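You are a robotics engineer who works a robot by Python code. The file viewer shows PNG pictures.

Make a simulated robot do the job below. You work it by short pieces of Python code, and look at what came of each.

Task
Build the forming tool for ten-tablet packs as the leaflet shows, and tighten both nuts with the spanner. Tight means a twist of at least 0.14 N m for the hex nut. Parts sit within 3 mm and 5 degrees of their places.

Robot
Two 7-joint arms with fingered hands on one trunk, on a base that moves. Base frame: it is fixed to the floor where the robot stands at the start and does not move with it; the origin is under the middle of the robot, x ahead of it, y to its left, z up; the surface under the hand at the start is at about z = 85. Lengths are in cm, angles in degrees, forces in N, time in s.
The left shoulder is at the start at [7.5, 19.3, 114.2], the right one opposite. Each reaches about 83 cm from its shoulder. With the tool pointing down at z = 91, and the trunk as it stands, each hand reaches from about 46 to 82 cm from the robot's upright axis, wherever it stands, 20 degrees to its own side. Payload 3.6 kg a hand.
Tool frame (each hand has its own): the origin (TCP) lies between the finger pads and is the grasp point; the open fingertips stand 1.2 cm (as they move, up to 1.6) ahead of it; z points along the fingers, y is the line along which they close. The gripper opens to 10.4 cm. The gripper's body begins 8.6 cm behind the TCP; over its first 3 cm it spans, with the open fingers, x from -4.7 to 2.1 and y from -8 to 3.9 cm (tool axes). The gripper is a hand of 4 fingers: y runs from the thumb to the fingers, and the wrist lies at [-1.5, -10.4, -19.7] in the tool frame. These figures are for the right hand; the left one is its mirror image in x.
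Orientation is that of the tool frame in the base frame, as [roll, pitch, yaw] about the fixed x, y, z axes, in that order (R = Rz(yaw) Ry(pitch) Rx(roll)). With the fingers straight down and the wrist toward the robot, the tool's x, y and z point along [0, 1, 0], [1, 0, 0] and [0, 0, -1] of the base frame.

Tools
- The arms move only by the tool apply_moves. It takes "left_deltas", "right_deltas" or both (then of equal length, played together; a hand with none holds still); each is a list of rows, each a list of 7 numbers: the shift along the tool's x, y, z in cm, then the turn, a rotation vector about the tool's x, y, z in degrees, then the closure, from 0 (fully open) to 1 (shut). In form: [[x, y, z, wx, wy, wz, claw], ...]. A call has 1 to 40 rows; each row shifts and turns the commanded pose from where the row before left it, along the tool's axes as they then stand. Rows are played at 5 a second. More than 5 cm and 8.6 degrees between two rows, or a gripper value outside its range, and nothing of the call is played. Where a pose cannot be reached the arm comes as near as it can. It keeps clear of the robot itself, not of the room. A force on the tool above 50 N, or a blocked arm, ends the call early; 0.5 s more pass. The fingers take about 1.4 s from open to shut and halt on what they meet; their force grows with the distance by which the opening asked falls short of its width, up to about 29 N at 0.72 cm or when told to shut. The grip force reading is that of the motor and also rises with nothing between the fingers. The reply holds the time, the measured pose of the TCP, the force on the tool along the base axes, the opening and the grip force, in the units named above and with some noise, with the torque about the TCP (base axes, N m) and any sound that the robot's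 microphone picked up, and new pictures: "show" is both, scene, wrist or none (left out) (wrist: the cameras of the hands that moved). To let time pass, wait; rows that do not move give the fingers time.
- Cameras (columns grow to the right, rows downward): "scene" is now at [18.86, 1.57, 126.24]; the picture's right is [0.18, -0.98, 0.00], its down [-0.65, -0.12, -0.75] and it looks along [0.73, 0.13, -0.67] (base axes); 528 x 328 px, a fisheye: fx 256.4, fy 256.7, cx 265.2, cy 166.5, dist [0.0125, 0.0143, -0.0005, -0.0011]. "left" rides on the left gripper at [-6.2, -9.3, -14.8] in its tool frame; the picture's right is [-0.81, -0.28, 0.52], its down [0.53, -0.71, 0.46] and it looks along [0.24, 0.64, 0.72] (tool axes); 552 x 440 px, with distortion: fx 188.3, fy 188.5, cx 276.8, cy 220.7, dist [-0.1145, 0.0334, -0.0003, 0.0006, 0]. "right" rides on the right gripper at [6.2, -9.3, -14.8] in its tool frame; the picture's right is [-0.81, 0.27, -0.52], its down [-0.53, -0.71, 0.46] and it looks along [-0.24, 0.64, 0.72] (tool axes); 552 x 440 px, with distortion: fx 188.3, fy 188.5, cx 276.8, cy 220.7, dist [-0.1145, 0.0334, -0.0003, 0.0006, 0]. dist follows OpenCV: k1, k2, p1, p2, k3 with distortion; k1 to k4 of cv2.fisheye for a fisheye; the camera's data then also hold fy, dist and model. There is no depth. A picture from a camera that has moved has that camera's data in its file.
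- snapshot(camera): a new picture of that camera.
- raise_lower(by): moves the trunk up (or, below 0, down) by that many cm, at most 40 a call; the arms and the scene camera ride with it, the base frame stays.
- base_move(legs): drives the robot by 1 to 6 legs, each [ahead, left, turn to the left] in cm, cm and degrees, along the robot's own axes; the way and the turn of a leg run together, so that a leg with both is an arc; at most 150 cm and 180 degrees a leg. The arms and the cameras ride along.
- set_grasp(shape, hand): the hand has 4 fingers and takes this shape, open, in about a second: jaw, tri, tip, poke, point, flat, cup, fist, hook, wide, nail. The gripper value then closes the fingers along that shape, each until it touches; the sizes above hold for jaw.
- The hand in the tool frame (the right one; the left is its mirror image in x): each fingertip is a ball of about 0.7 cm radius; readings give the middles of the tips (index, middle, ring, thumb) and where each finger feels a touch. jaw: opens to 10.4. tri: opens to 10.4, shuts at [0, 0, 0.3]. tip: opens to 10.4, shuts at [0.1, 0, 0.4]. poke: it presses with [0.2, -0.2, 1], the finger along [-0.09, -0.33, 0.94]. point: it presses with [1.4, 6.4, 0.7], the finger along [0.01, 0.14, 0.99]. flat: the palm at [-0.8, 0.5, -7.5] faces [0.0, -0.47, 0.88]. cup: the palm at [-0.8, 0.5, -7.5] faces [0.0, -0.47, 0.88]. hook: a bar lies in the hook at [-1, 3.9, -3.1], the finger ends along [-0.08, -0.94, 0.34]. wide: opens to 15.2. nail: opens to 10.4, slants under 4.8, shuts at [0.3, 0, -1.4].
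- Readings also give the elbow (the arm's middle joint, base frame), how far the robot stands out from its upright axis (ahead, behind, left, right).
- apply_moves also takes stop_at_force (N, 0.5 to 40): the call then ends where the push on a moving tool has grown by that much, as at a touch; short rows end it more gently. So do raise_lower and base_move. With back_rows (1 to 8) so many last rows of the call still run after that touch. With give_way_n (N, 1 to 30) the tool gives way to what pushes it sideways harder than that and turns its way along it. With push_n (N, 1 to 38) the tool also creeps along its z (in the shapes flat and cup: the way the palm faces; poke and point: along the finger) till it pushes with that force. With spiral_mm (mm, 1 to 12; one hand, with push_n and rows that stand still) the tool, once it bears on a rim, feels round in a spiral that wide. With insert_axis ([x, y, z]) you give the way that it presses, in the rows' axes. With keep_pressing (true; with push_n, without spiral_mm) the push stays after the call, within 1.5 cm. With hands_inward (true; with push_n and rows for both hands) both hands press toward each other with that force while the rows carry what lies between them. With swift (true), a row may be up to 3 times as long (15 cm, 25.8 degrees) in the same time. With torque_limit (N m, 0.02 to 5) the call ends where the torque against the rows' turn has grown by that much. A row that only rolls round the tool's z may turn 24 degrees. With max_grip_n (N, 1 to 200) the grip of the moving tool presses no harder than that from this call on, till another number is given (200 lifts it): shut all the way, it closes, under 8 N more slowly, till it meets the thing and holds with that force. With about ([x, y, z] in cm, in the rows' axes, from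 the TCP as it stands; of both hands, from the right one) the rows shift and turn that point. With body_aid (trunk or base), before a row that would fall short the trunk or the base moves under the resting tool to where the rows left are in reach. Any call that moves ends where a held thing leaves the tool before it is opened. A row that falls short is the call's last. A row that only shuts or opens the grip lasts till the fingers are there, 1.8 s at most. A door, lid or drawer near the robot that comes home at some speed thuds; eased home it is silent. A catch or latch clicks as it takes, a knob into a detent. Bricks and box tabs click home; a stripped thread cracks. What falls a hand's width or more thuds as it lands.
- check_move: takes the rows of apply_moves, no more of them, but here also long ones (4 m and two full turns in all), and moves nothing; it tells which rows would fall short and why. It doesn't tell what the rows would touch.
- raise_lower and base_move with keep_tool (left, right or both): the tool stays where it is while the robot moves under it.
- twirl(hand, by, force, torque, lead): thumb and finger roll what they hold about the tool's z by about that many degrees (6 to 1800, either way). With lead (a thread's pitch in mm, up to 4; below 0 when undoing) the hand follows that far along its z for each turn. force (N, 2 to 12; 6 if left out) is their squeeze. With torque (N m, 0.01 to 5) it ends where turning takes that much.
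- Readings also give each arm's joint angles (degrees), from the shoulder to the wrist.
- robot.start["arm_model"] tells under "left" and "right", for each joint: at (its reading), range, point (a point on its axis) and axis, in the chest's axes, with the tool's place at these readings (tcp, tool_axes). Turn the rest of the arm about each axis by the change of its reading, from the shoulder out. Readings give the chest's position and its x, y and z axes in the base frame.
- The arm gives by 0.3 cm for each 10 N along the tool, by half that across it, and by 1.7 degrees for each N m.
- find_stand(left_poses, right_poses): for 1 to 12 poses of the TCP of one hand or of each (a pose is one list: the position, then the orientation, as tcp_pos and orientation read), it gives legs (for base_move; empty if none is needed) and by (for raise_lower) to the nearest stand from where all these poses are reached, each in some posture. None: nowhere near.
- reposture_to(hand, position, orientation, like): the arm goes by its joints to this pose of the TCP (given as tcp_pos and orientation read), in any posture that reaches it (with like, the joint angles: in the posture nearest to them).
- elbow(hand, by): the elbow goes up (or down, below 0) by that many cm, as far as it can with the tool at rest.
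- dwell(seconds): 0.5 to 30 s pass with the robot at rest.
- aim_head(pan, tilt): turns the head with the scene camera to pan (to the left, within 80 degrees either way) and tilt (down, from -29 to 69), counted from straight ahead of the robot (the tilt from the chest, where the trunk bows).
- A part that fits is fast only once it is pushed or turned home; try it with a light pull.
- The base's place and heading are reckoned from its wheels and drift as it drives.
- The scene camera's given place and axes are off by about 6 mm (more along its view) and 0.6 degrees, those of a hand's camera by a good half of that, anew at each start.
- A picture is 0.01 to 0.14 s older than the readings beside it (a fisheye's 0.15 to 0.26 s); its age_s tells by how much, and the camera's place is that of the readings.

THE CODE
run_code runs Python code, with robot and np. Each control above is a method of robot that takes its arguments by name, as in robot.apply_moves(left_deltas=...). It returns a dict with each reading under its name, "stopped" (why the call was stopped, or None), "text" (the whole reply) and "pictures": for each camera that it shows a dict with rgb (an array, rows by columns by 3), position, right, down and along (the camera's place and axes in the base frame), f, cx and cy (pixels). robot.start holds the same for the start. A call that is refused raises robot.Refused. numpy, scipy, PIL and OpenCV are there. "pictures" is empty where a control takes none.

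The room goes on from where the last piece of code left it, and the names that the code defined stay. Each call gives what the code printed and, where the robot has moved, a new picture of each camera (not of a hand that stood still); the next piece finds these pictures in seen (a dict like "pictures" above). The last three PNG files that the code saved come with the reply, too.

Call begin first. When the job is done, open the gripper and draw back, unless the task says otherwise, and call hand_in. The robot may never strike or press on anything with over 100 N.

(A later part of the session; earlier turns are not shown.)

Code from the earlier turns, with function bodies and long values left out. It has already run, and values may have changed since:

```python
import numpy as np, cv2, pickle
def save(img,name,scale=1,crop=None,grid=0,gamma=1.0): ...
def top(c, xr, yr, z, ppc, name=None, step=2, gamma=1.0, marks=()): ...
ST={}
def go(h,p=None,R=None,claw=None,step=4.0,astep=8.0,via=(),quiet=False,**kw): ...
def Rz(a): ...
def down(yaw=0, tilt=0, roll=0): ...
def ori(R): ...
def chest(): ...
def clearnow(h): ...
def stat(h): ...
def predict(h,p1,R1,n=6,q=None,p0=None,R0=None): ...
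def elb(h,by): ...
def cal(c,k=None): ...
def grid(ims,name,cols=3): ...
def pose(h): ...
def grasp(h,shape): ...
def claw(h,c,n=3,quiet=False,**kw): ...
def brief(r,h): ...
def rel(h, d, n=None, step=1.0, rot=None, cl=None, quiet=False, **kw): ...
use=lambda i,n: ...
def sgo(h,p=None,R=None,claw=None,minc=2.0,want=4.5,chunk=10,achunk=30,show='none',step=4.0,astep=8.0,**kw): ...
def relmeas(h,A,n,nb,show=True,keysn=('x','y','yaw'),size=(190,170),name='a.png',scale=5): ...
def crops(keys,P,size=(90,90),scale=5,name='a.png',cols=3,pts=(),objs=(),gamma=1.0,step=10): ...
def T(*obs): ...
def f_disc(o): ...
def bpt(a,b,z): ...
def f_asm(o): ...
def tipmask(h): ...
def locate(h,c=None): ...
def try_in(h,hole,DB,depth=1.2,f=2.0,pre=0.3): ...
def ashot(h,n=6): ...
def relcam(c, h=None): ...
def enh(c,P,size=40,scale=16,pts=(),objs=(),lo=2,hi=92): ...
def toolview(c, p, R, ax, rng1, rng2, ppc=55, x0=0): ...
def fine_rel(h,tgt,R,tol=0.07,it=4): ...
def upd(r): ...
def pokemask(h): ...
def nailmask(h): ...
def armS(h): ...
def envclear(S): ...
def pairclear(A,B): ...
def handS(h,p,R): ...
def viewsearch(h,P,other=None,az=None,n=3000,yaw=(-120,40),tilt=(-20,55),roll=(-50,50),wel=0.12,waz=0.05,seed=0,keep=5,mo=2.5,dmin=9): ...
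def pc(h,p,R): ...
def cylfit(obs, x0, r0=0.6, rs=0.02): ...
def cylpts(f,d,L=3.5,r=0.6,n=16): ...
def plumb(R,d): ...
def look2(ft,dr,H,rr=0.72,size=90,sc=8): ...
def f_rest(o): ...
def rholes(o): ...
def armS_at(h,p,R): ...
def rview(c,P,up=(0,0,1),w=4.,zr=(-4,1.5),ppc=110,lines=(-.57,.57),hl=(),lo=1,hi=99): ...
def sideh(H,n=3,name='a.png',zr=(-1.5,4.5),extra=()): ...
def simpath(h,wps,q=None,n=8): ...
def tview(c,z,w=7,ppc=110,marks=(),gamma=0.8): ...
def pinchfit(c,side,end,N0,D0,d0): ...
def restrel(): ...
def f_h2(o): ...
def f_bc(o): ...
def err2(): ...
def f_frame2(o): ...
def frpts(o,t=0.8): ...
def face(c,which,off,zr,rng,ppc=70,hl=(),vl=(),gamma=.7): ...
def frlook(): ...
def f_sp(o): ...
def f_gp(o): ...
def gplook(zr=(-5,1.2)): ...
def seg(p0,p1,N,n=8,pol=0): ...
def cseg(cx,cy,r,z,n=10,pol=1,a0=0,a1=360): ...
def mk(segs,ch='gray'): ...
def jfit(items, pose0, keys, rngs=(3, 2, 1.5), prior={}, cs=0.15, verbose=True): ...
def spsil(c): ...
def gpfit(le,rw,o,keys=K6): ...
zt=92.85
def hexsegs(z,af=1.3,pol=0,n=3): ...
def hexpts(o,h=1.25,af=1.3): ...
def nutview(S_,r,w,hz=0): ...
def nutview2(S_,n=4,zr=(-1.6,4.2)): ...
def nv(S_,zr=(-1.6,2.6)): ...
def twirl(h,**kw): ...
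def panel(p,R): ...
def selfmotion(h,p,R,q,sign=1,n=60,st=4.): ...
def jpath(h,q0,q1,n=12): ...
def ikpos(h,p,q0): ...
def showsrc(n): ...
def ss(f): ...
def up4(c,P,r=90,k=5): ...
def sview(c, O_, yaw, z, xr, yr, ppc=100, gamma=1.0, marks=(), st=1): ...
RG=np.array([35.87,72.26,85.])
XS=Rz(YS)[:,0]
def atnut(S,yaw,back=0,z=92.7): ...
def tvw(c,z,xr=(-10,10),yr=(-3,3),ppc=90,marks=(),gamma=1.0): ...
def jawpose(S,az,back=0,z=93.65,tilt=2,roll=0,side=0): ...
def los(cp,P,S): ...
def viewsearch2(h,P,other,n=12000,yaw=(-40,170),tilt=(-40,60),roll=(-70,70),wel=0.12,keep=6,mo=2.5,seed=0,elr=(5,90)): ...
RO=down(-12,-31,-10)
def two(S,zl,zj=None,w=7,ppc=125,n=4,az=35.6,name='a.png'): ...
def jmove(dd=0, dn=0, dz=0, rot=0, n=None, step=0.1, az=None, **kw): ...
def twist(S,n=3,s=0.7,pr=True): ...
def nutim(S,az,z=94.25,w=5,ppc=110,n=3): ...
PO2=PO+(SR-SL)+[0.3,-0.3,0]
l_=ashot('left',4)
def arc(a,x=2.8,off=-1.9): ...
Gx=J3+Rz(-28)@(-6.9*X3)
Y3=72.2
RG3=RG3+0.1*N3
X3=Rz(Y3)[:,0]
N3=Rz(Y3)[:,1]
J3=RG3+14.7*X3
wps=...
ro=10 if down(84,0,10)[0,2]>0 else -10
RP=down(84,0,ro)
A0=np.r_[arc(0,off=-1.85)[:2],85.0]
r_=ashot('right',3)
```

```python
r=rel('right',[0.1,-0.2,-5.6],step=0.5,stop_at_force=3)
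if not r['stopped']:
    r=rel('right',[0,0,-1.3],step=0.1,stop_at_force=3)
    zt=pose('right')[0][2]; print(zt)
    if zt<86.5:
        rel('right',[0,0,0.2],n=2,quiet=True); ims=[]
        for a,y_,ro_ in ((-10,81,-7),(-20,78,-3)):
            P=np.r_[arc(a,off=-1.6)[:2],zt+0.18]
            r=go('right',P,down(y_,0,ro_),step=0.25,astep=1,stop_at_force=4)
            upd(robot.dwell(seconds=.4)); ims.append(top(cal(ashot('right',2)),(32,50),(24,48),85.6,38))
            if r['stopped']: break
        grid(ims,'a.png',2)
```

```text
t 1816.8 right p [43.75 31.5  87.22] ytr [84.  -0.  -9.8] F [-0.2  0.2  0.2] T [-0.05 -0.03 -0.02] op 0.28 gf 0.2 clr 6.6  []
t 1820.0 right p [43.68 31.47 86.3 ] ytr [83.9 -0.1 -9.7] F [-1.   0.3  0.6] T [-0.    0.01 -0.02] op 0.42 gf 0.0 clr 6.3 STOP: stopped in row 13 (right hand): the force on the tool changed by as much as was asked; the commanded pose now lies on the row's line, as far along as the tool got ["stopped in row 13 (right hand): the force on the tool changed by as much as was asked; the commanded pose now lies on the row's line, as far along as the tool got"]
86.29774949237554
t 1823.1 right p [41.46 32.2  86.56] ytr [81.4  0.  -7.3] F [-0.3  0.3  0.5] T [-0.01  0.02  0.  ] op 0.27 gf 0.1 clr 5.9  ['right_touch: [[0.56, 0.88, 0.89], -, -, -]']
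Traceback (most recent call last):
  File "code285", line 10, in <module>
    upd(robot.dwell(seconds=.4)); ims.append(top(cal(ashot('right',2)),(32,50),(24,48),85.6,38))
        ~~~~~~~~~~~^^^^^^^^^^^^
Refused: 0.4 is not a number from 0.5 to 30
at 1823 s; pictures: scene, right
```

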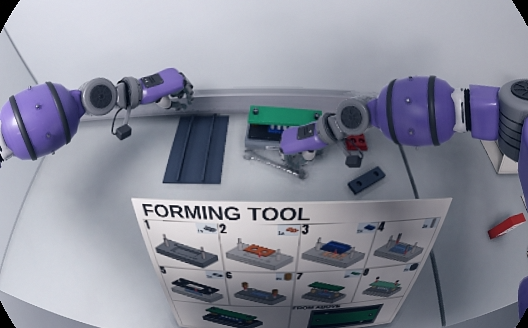

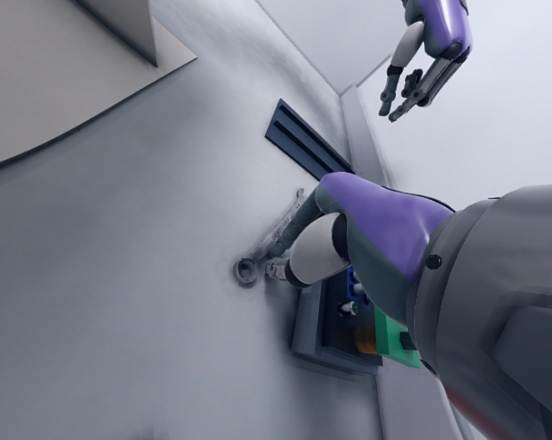

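```python
for a,y_,ro_ in ((-19,79,-3),(-28,76,0)):
    P=np.r_[arc(a,off=-1.6)[:2],zt+0.08]
    r=go('right',P,down(y_,0,ro_),step=0.25,astep=1,stop_at_force=4)
    if r['stopped']: break
rel('right',[0.5,-0.4,0.3],n=3,quiet=True,stop_at_force=4); rel('right',[0,0,6],step=1,quiet=True,stop_at_force=4)
sgo('right',(45,26,98),down(65,0,0))
upd(robot.dwell(seconds=.5)); r_=ashot('right',4)
save(top(cal(r_),(30,50),(26,50),85.72,45),'a.png')
```

```text
t 1825.2 right p [39.9  33.14 86.38] ytr [78.8 -0.2 -2.7] F [-0.2 -0.2  0.6] T [-0.02 -0.02  0.01] op 0.36 gf 0.1 clr 5.8  []
t 1827.2 right p [38.15 34.03 86.43] ytr [76.   0.2  0.1] F [-0.6 -0.2  0. ] T [-0.03  0.01  0.  ] op 0.36 gf 0.1 clr 5.7  ['right_touch: [[0.62, 1.08, 0.84], -, -, -]']
right at [44.97 25.78 98.06] [65.  -0.2 -0.2] q [ 119.   45. -122.   92.  121.  -33.  -37.] clear 12.2 op 0.36 F [-0.3  0.4 -0.6]
at 1833 s; pictures: scene, right, a.png
```

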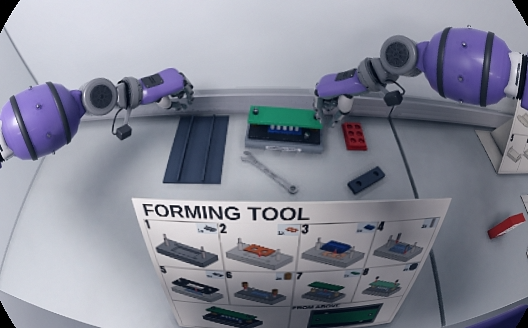

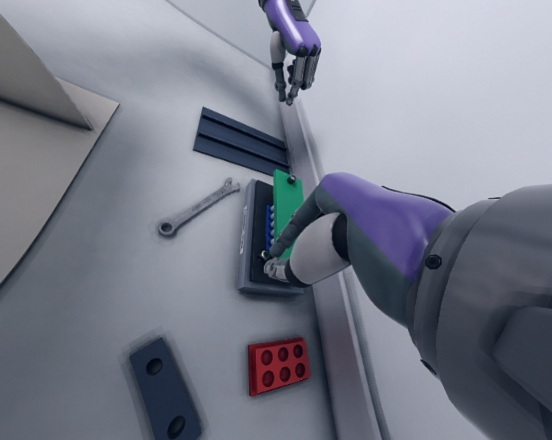

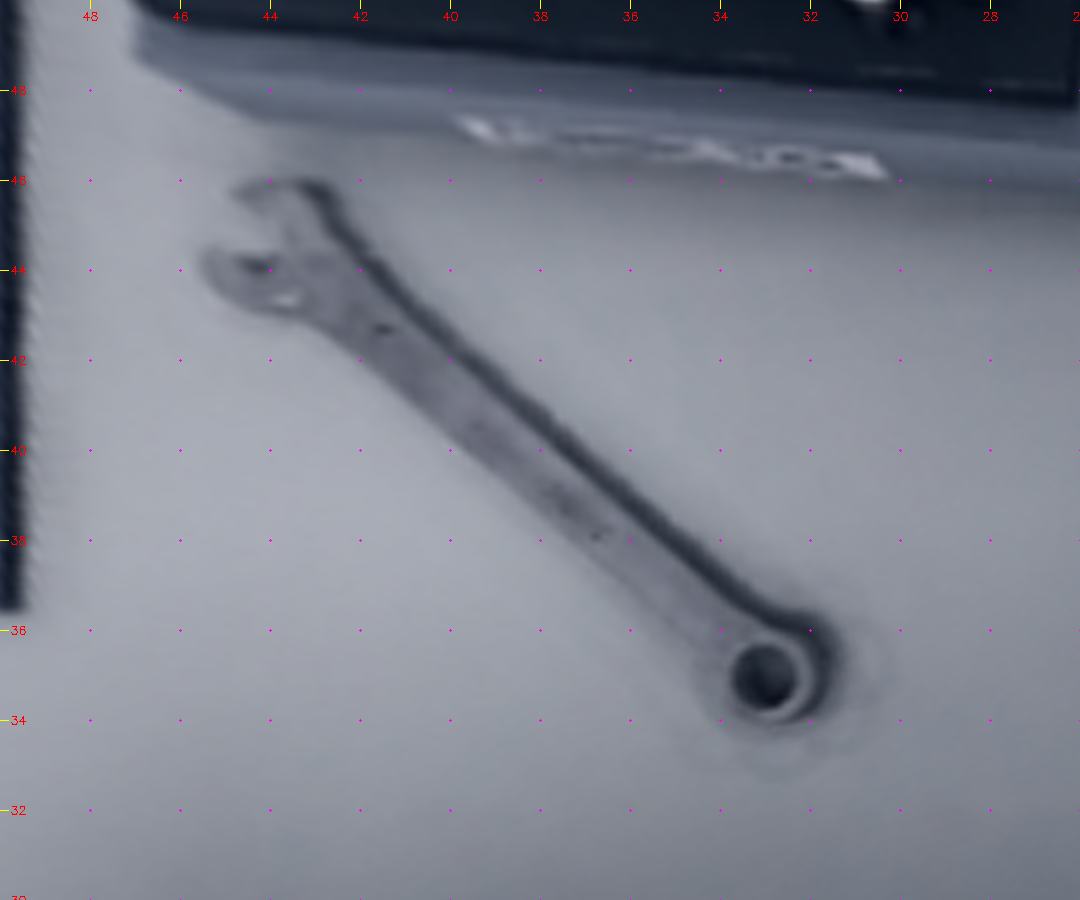

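```python
sgo('right',(48,14,100),down(45,4,-10))
sgo('left',(46,54,99),down(-60,8,4)); grasp('left','nail'); claw('left',0.76,n=4,max_grip_n=5)
RG4=np.array([34.95,32.95,85]); Y4=48.; X4=Rz(Y4)[:,0]; G4=RG4+7.8*X4
def pinch(G,head,z): R=down(head-90,4); return np.r_[G[:2],z]-R@np.array([-0.3,-0.1,0])*[1,1,0],R
GH=RG+7.8*XS
route=[pinch(G4,48,92),pinch(G4,48,84.4),pinch(G4+[-0.5,0,0],45,86),pinch(np.array([39.5,45,0]),35,87.3),pinch(np.array([41,58,0]),28,87.3),pinch(GH,23,87.3),pinch(GH,23,84.4)]
stat('left'); simpath('left',route,n=6)
p,R=pose('left'); o=selfmotion('left',p,R,ST['left_joint angles'],1,n=6); print(o[-1][0].round(),o[-1][1].round()); simpath('left',route,q=o[-1][0],n=6)
```

```text
right at [ 48.16  13.85 100.03] [45.   4.  -9.9] q [ 122.   60. -122.   98.   92.  -28.  -10.] clear 13.4 op 0.36 F [0.4 0.3 0.7]
left at [45.82 54.1  99.04] [-59.9   7.7   4.2] q [ 107.   54. -104.   96.  106.  -32.  -31.] clear 13.0 op 0.24 F [ 0.2 -0.2 -0.2]
left claw 0.76 op 2.6 gf 0.1 tips [[-0.14, 2.02, -1.44], [0.88, -0.44, -4.63], [2.49, -0.58, -5.48], [-0.13, -2.21, -1.49]] F [-0.7 -0.7  0. ] ['left_mean force: [0.01, -0.04, -0.06]', 'right_mean force: [0.03, -0.06, 0.05]']
left q [ 107.   54. -104.   96.  106.  -32.  -31.] clear 13.1 el [ 16.9  81.6 124.8]
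   [40.4 38.9 92. ] [-42.   4.   0.] q [  98.   34. -106.  107.   42.  -41.   52.] clr 4.5 err 0.02 min|q6| 25 el [ 23.  73. 120.]
   [40.4 38.9 84.4] [-42.   4.   0.] q [  88.   31. -106.   98.   33.  -35.   54.] clr 3.0 err 0.00 min|q6| 35 el [ 22.  72. 116.]
   [40.  38.9 86. ] [-45.   4.  -0.] q [  92.   32. -108.  100.   36.  -34.   51.] clr 3.0 err 0.00 min|q6| 34 el [ 23.  72. 117.]
   [39.8 45.1 87.3] [-55.   4.   0.] q [ 105.   39. -124.  101.   55.  -17.   31.] clr 3.9 err 0.01 min|q6| 17 el [ 22.  76. 123.]
   [41.3 58.1 87.3] [-62.   4.   0.] q [ 118.   44. -146.   90.    0.   17.   81.] clr 6.4 err 0.03 min|q6| 1 el [ 20.  78. 128.]
   [43.4 75.3 87.3] [-67.   4.   0.] q [ 107.   49. -142.   54.   -0.   53.   69.] clr 13.7 err 0.01 min|q6| 22 el [ 18.  81. 123.]
   [43.4 75.3 84.4] [-67.   4.   0.] q [ 101.   47. -139.   48.    2.   54.   66.] clr 15.0 err 0.01 min|q6| 53 el [ 18.  79. 121.]
[ 117.   51. -119.   96.  117.  -25.  -37.] [ 17.  81. 128.]
   [40.4 38.9 92. ] [-42.   4.   0.] q [ 104.   33. -113.  107.   41.  -37.   59.] clr 5.1 err 0.03 min|q6| 5 el [ 24.  73. 123.]
   [40.4 38.9 84.4] [-42.   4.   0.] q [  93.   30. -113.   98.   31.  -33.   61.] clr 3.3 err 0.00 min|q6| 33 el [ 23.  71. 117.]
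   [40.  38.9 86. ] [-45.   4.  -0.] q [  96.   31. -115.  100.   34.  -31.   58.] clr 3.4 err 0.00 min|q6| 31 el [ 23.  72. 119.]
   [39.8 45.1 87.3] [-55.   4.   0.] q [ 110.   36. -131.  101.   47.  -13.   43.] clr 4.3 err 0.00 min|q6| 13 el [ 23.  75. 125.]
   [41.3 58.1 87.3] [-62.   4.   0.] q [ 118.   44. -146.   90.    0.   17.   81.] clr 6.4 err 0.03 min|q6| 1 el [ 20.  78. 128.]
   [43.4 75.3 87.3] [-67.   4.   0.] q [ 107.   49. -142.   54.   -0.   53.   69.] clr 13.7 err 0.01 min|q6| 22 el [ 18.  81. 123.]
   [43.4 75.3 84.4] [-67.   4.   0.] q [ 101.   47. -139.   48.    2.   54.   66.] clr 15.0 err 0.01 min|q6| 53 el [ 18.  79. 121.]
at 1840 s; pictures: scene, right, left
```

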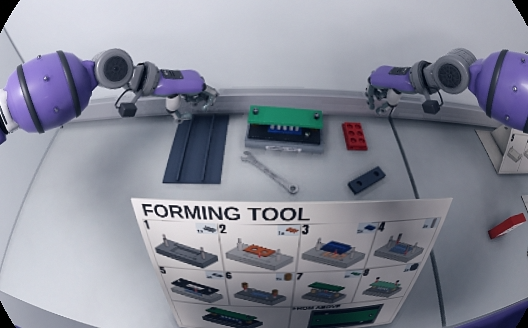

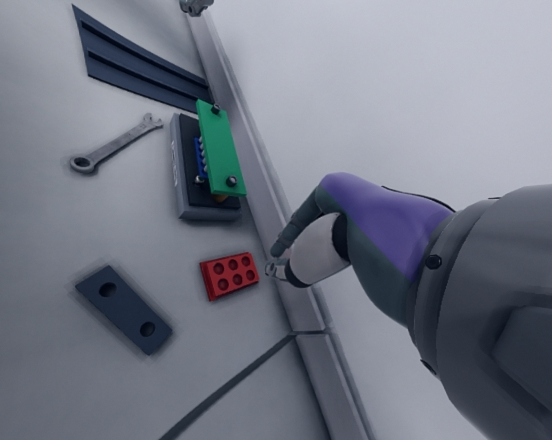

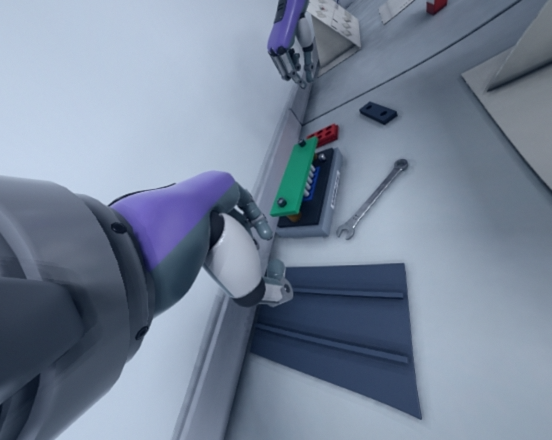

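```python
sgo('left',(42,43,97),down(-48,4)); sgo('left',*pinch(G4,48,91)); sgo('left',*pinch(G4,48,86.6),step=1.0,stop_at_force=4)
upd(robot.dwell(seconds=.5)); l_=ashot('left',4); p,R=pose('left')
tp=p+R@np.array([-0.3,-0.1,0]); N4=Rz(Y4)[:,1]; m=[(X4@(tp-RG4),N4@(tp-RG4))]; print(m)
save(sview(l_,RG4,Y4,85.72,(-2,18),(-3,3),90,marks=m),'a.png')
route=[pinch(G4,48,84.4),pinch(G4+[-0.3,0.3,0],48,86),pinch(np.array([40,45,0]),50,87.2),pinch(np.array([42,52,0]),56,87.2),pinch(np.array([43,58,0]),58,87.2)]
q=simpath('left',route,n=5)
cp,cA=chest(); o=selfmotion('left',*route[-1],q,-1,n=8); print(o[-1][0].round(),o[-1][1].round(),o[-1][2])
```

```text
left at [41.91 42.91 97.01] [-48.    4.2   0.2] q [ 109.   40. -110.  107.   63.  -33.   33.] clear 8.8 op 2.49 F [ 0.   0.2 -0.3]
left at [40.57 38.85 90.82] [-41.9   3.6   0.1] q [ 106.   30. -118.  105.   39.  -35.   64.] clear 5.4 op 2.49 F [-1.1  0.6  0.7]
left at [40.47 39.05 86.82] [-41.9   4.    0.3] q [ 108.   25. -129.  101.   25.  -28.   82.] clear 4.7 op 2.49 F [-0.   1.   0.5]
[(np.float64(7.915227930561027), np.float64(0.07129993631524778))]
   [40.4 38.9 84.4] [-42.   4.   0.] q [ 104.   24. -128.   97.   22.  -28.   82.] clr 4.1 err 0.01 min|q6| 28 el [ 25.  69. 122.]
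   [40.1 39.2 86. ] [-42.   4.   0.] q [ 106.   25. -129.  101.   23.  -28.   82.] clr 4.1 err 0.00 min|q6| 28 el [ 25.  69. 123.]
   [40.3 45.2 87.2] [-40.   4.  -0.] q [ 110.   34. -132.  105.   22.  -25.   81.] clr 4.5 err 0.03 min|q6| 25 el [ 23.  74. 125.]
   [42.3 52.2 87.2] [-34.   4.   0.] q [ 112.   42. -135.  103.   23.  -21.   80.] clr 5.9 err 0.02 min|q6| 21 el [ 21.  77. 126.]
   [43.2 58.2 87.2] [-32.   4.  -0.] q [ 115.   47. -139.   99.   23.  -13.   77.] clr 7.6 err 0.02 min|q6| 13 el [ 19.  80. 126.]
[ 108.   51. -128.   99.   40.  -17.   55.] [ 17.  81. 124.] 8.77186242681016
at 1848 s; pictures: scene, left, a.png
```

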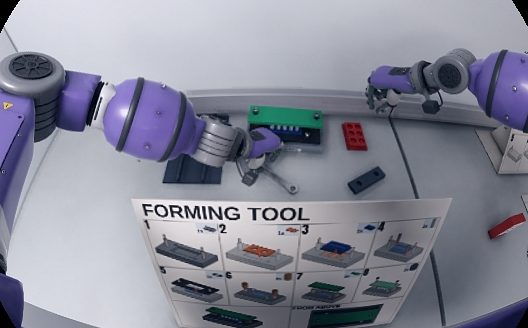

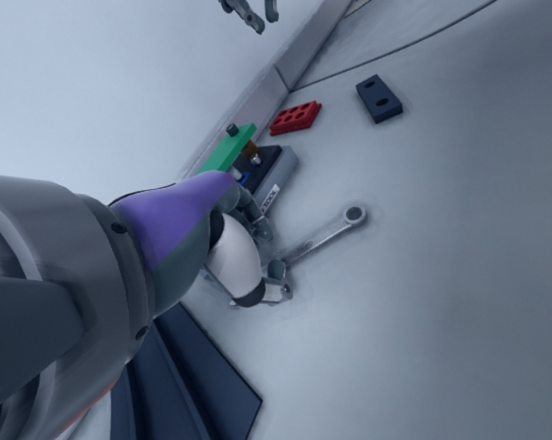

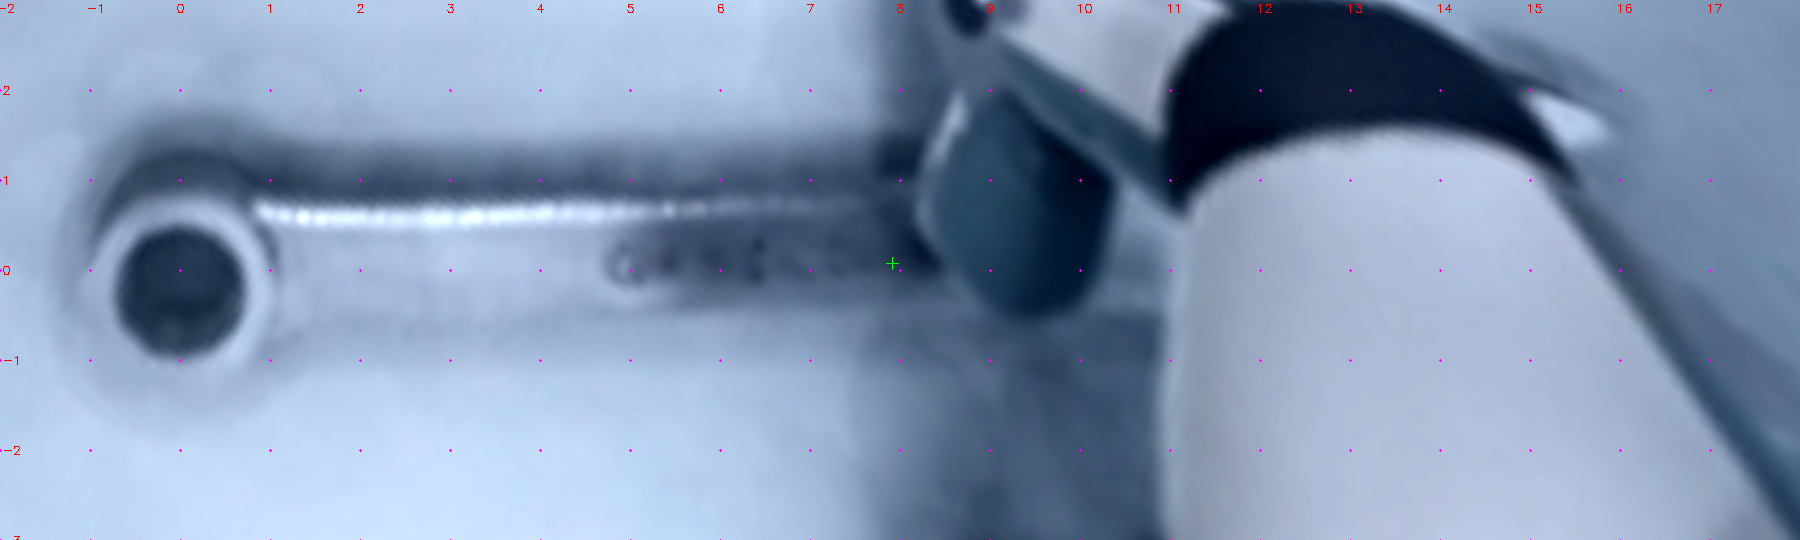

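```python
rel('left',np.r_[(0.05*N4-0.1*X4)[:2],-1.8],step=0.3,rot=[0,0,1.0],stop_at_force=3.5,quiet=True)
r=rel('left',[0,0,-1.0],step=0.08,stop_at_force=3)
if pose('left')[0][2]<84.7:
    r=claw('left',1.0,n=5,max_grip_n=5,push_n=3.5); brief(r,'left')
    s20=ashot('left',3)
    r=rel('left',[-0.1,0,0.9],step=0.3); upd(robot.dwell(seconds=1)); s21=ashot('left',2)
    grid([tvw(s20,-1.35),tvw(s21,-1.35)],'a.png',1); print(ST['left_fingertips'],ST['left_opening'],ST['left_mean force'])
```

```text
t 1852.0 left p [40.4  39.02 84.39] ytr [-41.    3.9   0.4] F [0.2 0.3 1.8] T [ 0.    0.03 -0.03] op 2.45 gf 0.0 clr 3.9 STOP: stopped in row 10 (left hand): the force on the tool changed by as much as was asked; the commanded pose now lies on the row's line, as far along as the tool got ['left_touch: [-, -, -, [-0.03, -2.2, -0.69]]', "stopped in row 10 (left hand): the force on the tool changed by as much as was asked; the commanded pose now lies on the row's line, as far along as the tool got"]
left claw 1.0 op 0.84 gf 5.1 tips [[-0.4, 1.0, -1.4], [0.86, -0.29, -5.71], [2.53, -0.52, -6.44], [-0.17, -1.26, -1.58]] F [0.  0.  3.4] ['left_mean force: [0.0, 0.89, 3.89]', 'left_touch: [[-0.21, 0.56, -1.08], -, -, [-0.34, -0.84, -1.17]]', 'right_mean force: [-0.12, -0.02, 0.02]']
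t 1854.3 left p [40.4  39.16 84.3 ] ytr [-40.9   4.    0.4] F [0.  0.  3.4] T [-0.02  0.03 -0.04] op 0.84 gf 5.1 clr 3.9  ['left_mean force: [0.0, 0.89, 3.89]', 'left_touch: [[-0.21, 0.56, -1.08], -, -, [-0.34, -0.84, -1.17]]', 'right_mean force: [-0.12, -0.02, 0.02]']
t 1855.4 left p [40.29 39.14 85.12] ytr [-40.9   3.9   0.4] F [ 0.8 -0.4 -1. ] T [-0.03 -0.01  0.01] op 0.74 gf 4.5 clr 4.0  ['left_touch: [[-0.16, 0.47, -0.88], -, -, [-0.31, -0.78, -0.95]]']
[[-0.5, 1.01, -1.29], [0.86, -0.29, -5.71], [2.53, -0.52, -6.44], [-0.17, -1.26, -1.58]] 0.74 [0.05, 0.08, -0.47]
at 1856 s; pictures: scene, left, a.png
```

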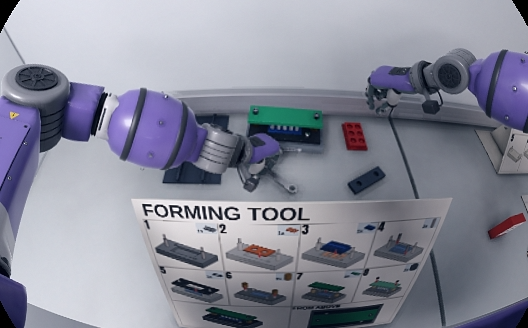

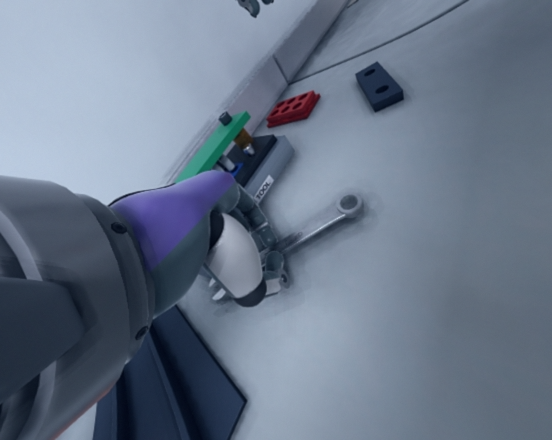

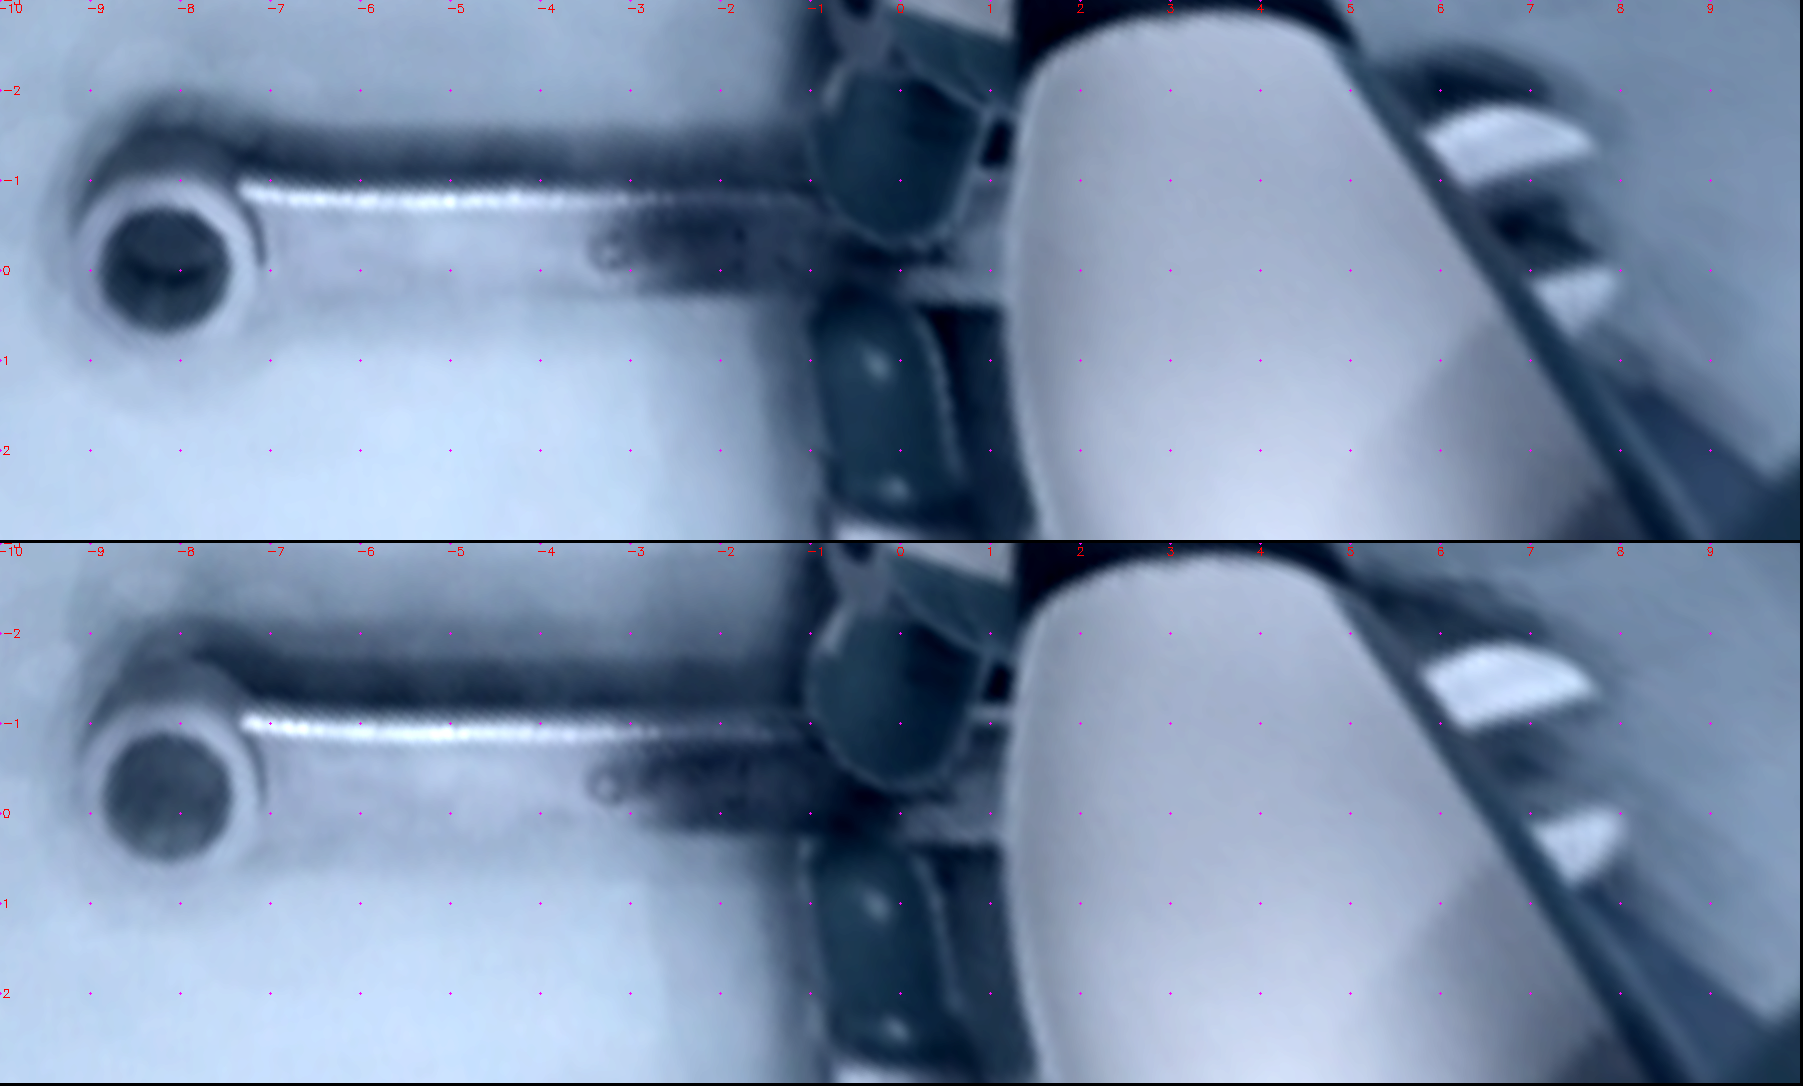

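```python
def lowgo(P,R):
    cm,em,q=predict('left',P,R,4)
    if cm<2.5 or em>0.3: raise RuntimeError('room %.1f %.2f'%(cm,em))
    r=go('left',P,R,step=0.7,astep=2,quiet=True)
    print(r['time'],pose('left')[0],ori(pose('left')[1]).round(),r['left_opening'],r.get('left_touch'),np.round(r['left_joint angles']),clearnow('left'))
    if r['stopped']: raise RuntimeError(r['stopped'])
lowgo(*pinch(np.array([39.8,40.0,0]),50,86.0)); lowgo(*pinch(np.array([39.8,42.5,0]),51,86.9))
lowgo(*pinch(np.array([40.3,47,0]),53,86.9)); lowgo(*pinch(np.array([42,53,0]),57,86.9))
s22=ashot('left',2); grid([tvw(s21,-1.35),tvw(s22,-1.35)],'a.png',1)
p,R=pose('left'); o=selfmotion('left',p,R,ST['left_joint angles'],-1,n=20)
rt=[pinch(np.array([43.5,59,0]),58,86.9),pinch(np.array([43.5,67,0]),42,86.9),pinch(GH,23,86.0),pinch(GH,23,84.4)]
simpath('left',rt,n=6)
for k in (9,19):
    print(o[k][0].round(),o[k][1].round(),round(o[k][2],1)); simpath('left',rt,q=o[k][0],n=6)
```

```text
1857.2 [39.97 40.06 86.17] [-40.   4.  -0.] 0.75 [[-0.26, 0.43, -1.22], None, None, [-0.29, -0.93, -0.82]] [ 105.   28. -127.  102.   23.  -30.   82.] 4.1
1858.4 [40.25 42.74 86.88] [-39.   4.  -0.] 0.56 [[-0.2, 0.29, -1.12], None, None, [-0.23, -0.92, -0.81]] [ 107.   32. -128.  104.   23.  -29.   80.] 4.6
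1860.1 [40.39 47.07 86.95] [-37.   4.   0.] 0.47 [[-0.21, 0.41, -1.01], None, None, [0.0, -0.94, -0.75]] [ 106.   38. -128.  105.   24.  -27.   76.] 5.7
1862.6 [42.36 53.21 86.94] [-33.   4.   0.] 0.47 [[-0.24, 0.37, -1.0], None, None, [-0.01, -0.94, -0.66]] [ 107.   45. -129.  102.   28.  -22.   71.] 7.4
   [43.7 59.2 86.9] [-32.   4.  -0.] q [ 112.   49. -136.   97.   32.  -12.   66.] clr 7.7 err 0.02 min|q6| 12 el [ 18.  80. 126.]
   [43.8 67.1 86.9] [-48.   4.   0.] q [ 115.   51. -145.   81.    0.   19.   85.] clr 10.3 err 0.03 min|q6| 1 el [ 17.  81. 126.]
   [43.4 75.3 86. ] [-67.   4.   0.] q [ 103.   49. -138.   51.   -2.   53.   69.] clr 15.8 err 0.00 min|q6| 24 el [ 18.  80. 122.]
   [43.4 75.3 84.4] [-67.   4.   0.] q [ 100.   47. -136.   48.   -0.   54.   67.] clr 15.1 err 0.00 min|q6| 54 el [ 18.  80. 121.]
[  92.   51. -107.  102.   41.  -30.   46.] [ 17.  81. 119.] 7.5
   [43.7 59.2 86.9] [-32.   4.  -0.] q [  97.   55. -114.   97.   53.  -21.   35.] clr 7.7 err 0.03 min|q6| 21 el [ 15.  82. 121.]
   [43.8 67.1 86.9] [-48.   4.   0.] q [  92.   60. -105.   81.  124.  -27.  -55.] clr 10.3 err 0.01 min|q6| 9 el [ 13.  84. 120.]
   [43.4 75.3 86. ] [-67.   4.   0.] q [ 83.  55. -92.  51. 139. -59. -95.] clr 15.9 err 0.00 min|q6| 32 el [ 15.  82. 117.]
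   [43.4 75.3 84.4] [-67.   4.   0.] q [ 81.  53. -91.  48. 140. -59. -97.] clr 15.3 err 0.00 min|q6| 59 el [ 15.  81. 116.]
[ 72.  52. -79. 102.  45. -39.  28.] [ 14.  81. 114.] 7.5
   [43.7 59.2 86.9] [-32.   4.  -0.] q [ 74.  57. -81.  97.  57. -32.  17.] clr 7.7 err 0.03 min|q6| 32 el [ 12.  83. 116.]
   [43.8 67.1 86.9] [-48.   4.   0.] q [ 75.  61. -80.  81. 108. -35. -47.] clr 10.3 err 0.01 min|q6| 28 el [ 11.  84. 117.]
   [43.4 75.3 86. ] [-67.   4.   0.] q [ 73.  54. -71.  51. 124. -64. -90.] clr 15.7 err 0.00 min|q6| 39 el [ 14.  82. 115.]
   [43.4 75.3 84.4] [-67.   4.   0.] q [ 72.  52. -71.  48. 125. -63. -93.] clr 15.1 err 0.00 min|q6| 63 el [ 14.  81. 114.]
at 1863 s; pictures: scene, left, a.png
```

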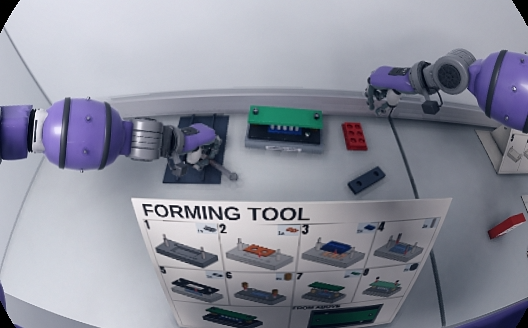

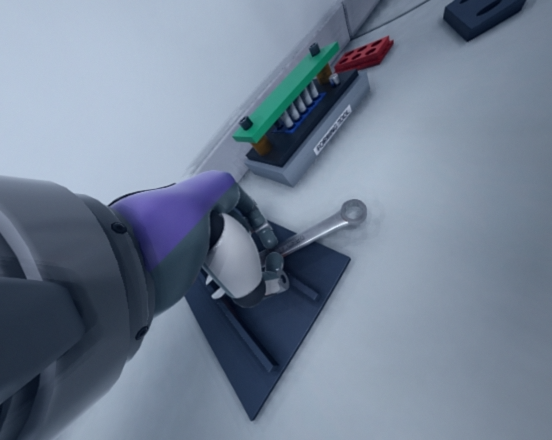

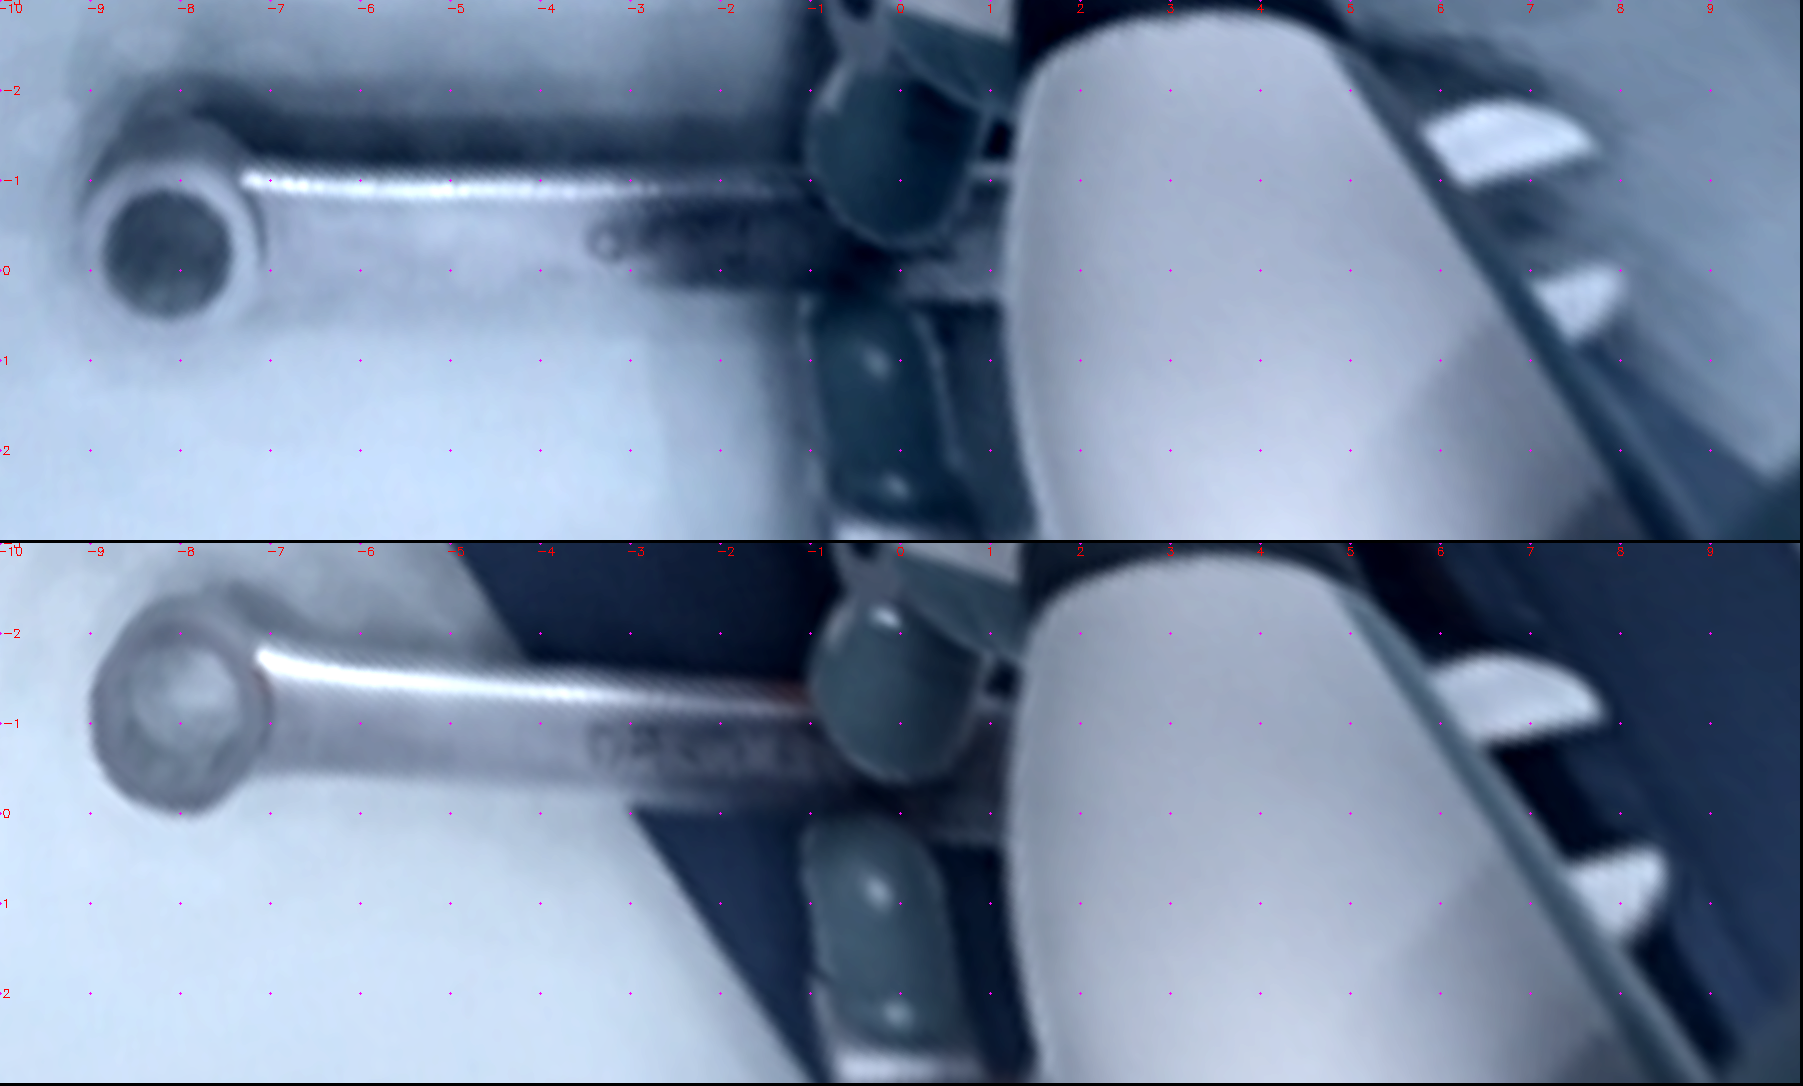

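```python
lowgo(*pinch(np.array([42.3,54,0]),59,87.3)); lowgo(*pinch(np.array([43.5,57.5,0]),64,87.1))
r=rel('left',[0,0,-1.6],step=0.12,stop_at_force=2.5)
r=claw('left',0.78,n=4)
upd(robot.dwell(seconds=.5)); r=rel('left',[0,0,2.5],step=0.5,stop_at_force=4)
elb('left',-8)
upd(robot.dwell(seconds=.5)); s23=ashot('left',4)
save(top(cal(s23),(35,51),(46,68),86.95,50),'a.png')
```

```text
1863.4 [42.52 54.46 87.13] [-31.   4.  -0.] 0.47 [[-0.22, 0.46, -1.05], None, None, [-0.01, -0.97, -0.68]] [ 108.   47. -129.  103.   28.  -23.   71.] 7.6
1864.8 [43.69 57.75 87.  ] [-26.   4.   0.] 0.47 [[-0.23, 0.41, -1.04], None, None, [-0.03, -0.88, -0.7]] [ 107.   50. -128.  100.   29.  -22.   71.] 8.7
t 1867.8 left p [43.72 57.56 86.08] ytr [-26.3   4.2   0. ] F [ 0.4 -0.6 -0.5] T [ 0.02 -0.   -0.02] op 0.5 gf 5.1 clr 8.7 STOP: stopped in row 12 (left hand): the force on the tool changed by as much as was asked; the commanded pose now lies on the row's line, as far along as the tool got ['left_touch: [[-0.2, 0.5, -0.89], -, -, [0.04, -0.78, -0.83]]', "stopped in row 12 (left hand): the force on the tool changed by as much as was asked; the commanded pose now lies on the row's line, as far along as the tool got"]
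left claw 0.78 op 2.35 gf 0.0 tips [[-0.21, 1.92, -1.33], [0.84, -0.43, -4.66], [2.46, -0.71, -5.53], [-0.17, -1.89, -1.52]] F [-0.3  0.5  0.1] ['left_mean force: [-0.26, 0.04, -0.04]', 'right_mean force: [0.1, -0.09, -0.03]']
t 1871.5 left p [43.71 57.57 88.42] ytr [-26.2   4.2   0. ] F [0.  0.  0.5] T [0.   0.02 0.04] op 2.35 gf 0.2 clr 9.0  []
left q [ 78.  56. -86. 102.  46. -37.  35.] clear 9.0 el [ 13.4  82.2 116.6]
at 1873 s; pictures: scene, left, a.png
```

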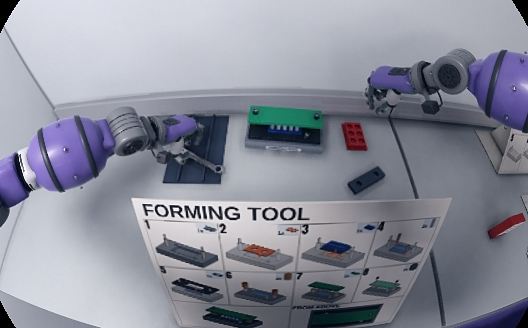

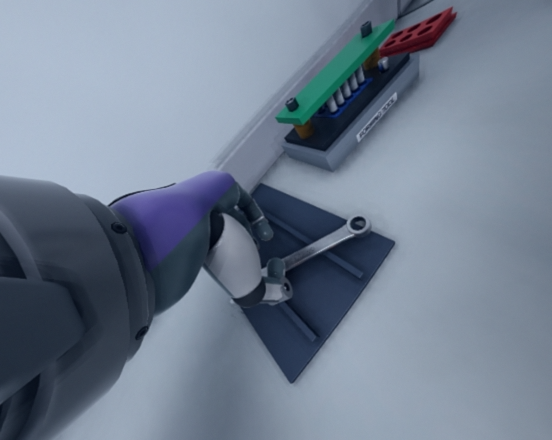

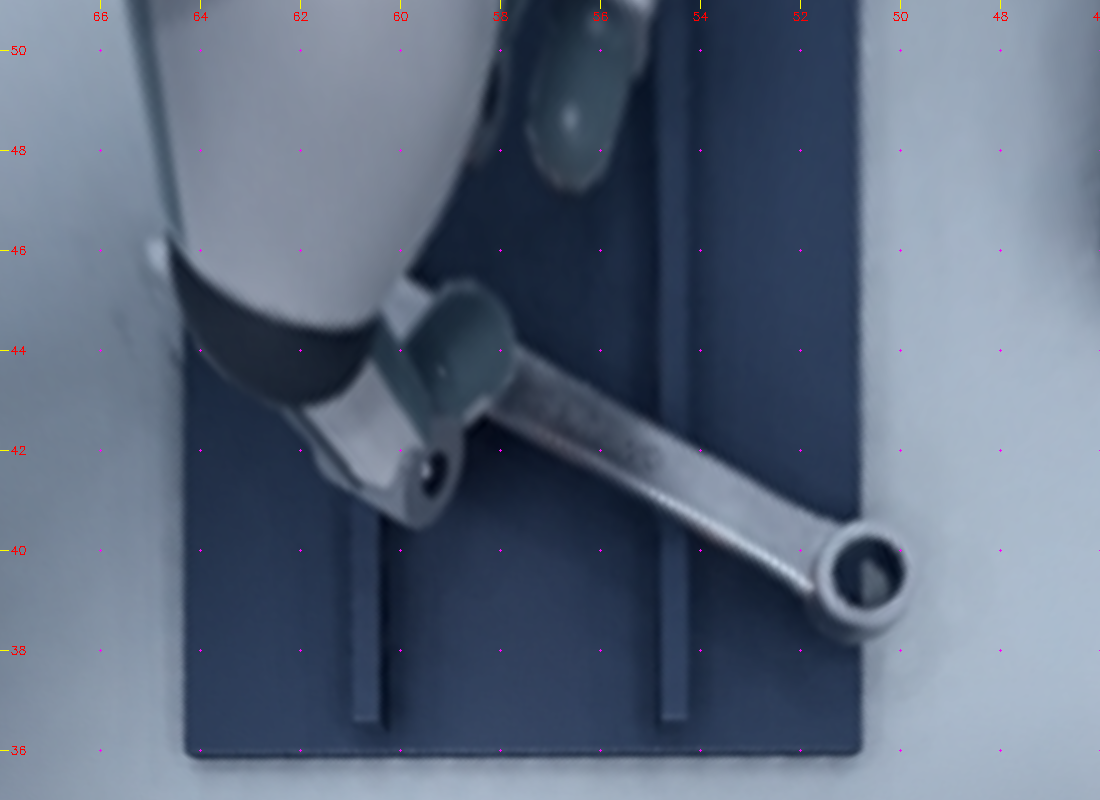

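```python
go('left',(44,58,93),down(-29,3),step=1.5,quiet=True); grasp('left','tri'); claw('left',0.76,n=5,max_grip_n=5)
RG5=np.array([39.42,50.68,85]); Y5=61.5; X5=Rz(Y5)[:,0]; N5=Rz(Y5)[:,1]
G5=RG5+7.85*X5; R5=down(Y5-90,2); P5=np.r_[G5[:2],86.68]-R5@np.array([0,-0.03,0.36])
go('left',P5+[0,0,1.7],R5,step=1.0,quiet=True,stop_at_force=4); stat('left')
upd(robot.dwell(seconds=.5)); s24=ashot('left',3); p,R=pose('left'); print(p-P5)
save(tvw(s24,p[2]-86.92,marks=[(0,0)]),'a.png')
```

```text
left claw 0.76 op 2.59 gf 0.0 tips [[-0.92, 1.87, 0.37], [0.91, 1.92, 0.36], [2.51, -0.66, -5.59], [-0.04, -2.09, 0.33]] F [-0.1 -0.7  1.2] ['left_mean force: [-0.02, 0.02, 0.15]', 'right_mean force: [0.03, -0.09, -0.09]']
left q [ 80.  56. -86. 101.  52. -38.  29.] clear 9.3 el [ 13.7  82.4 116.8]
[0.08 0.01 1.64]
at 1881 s; pictures: scene, left, a.png
```

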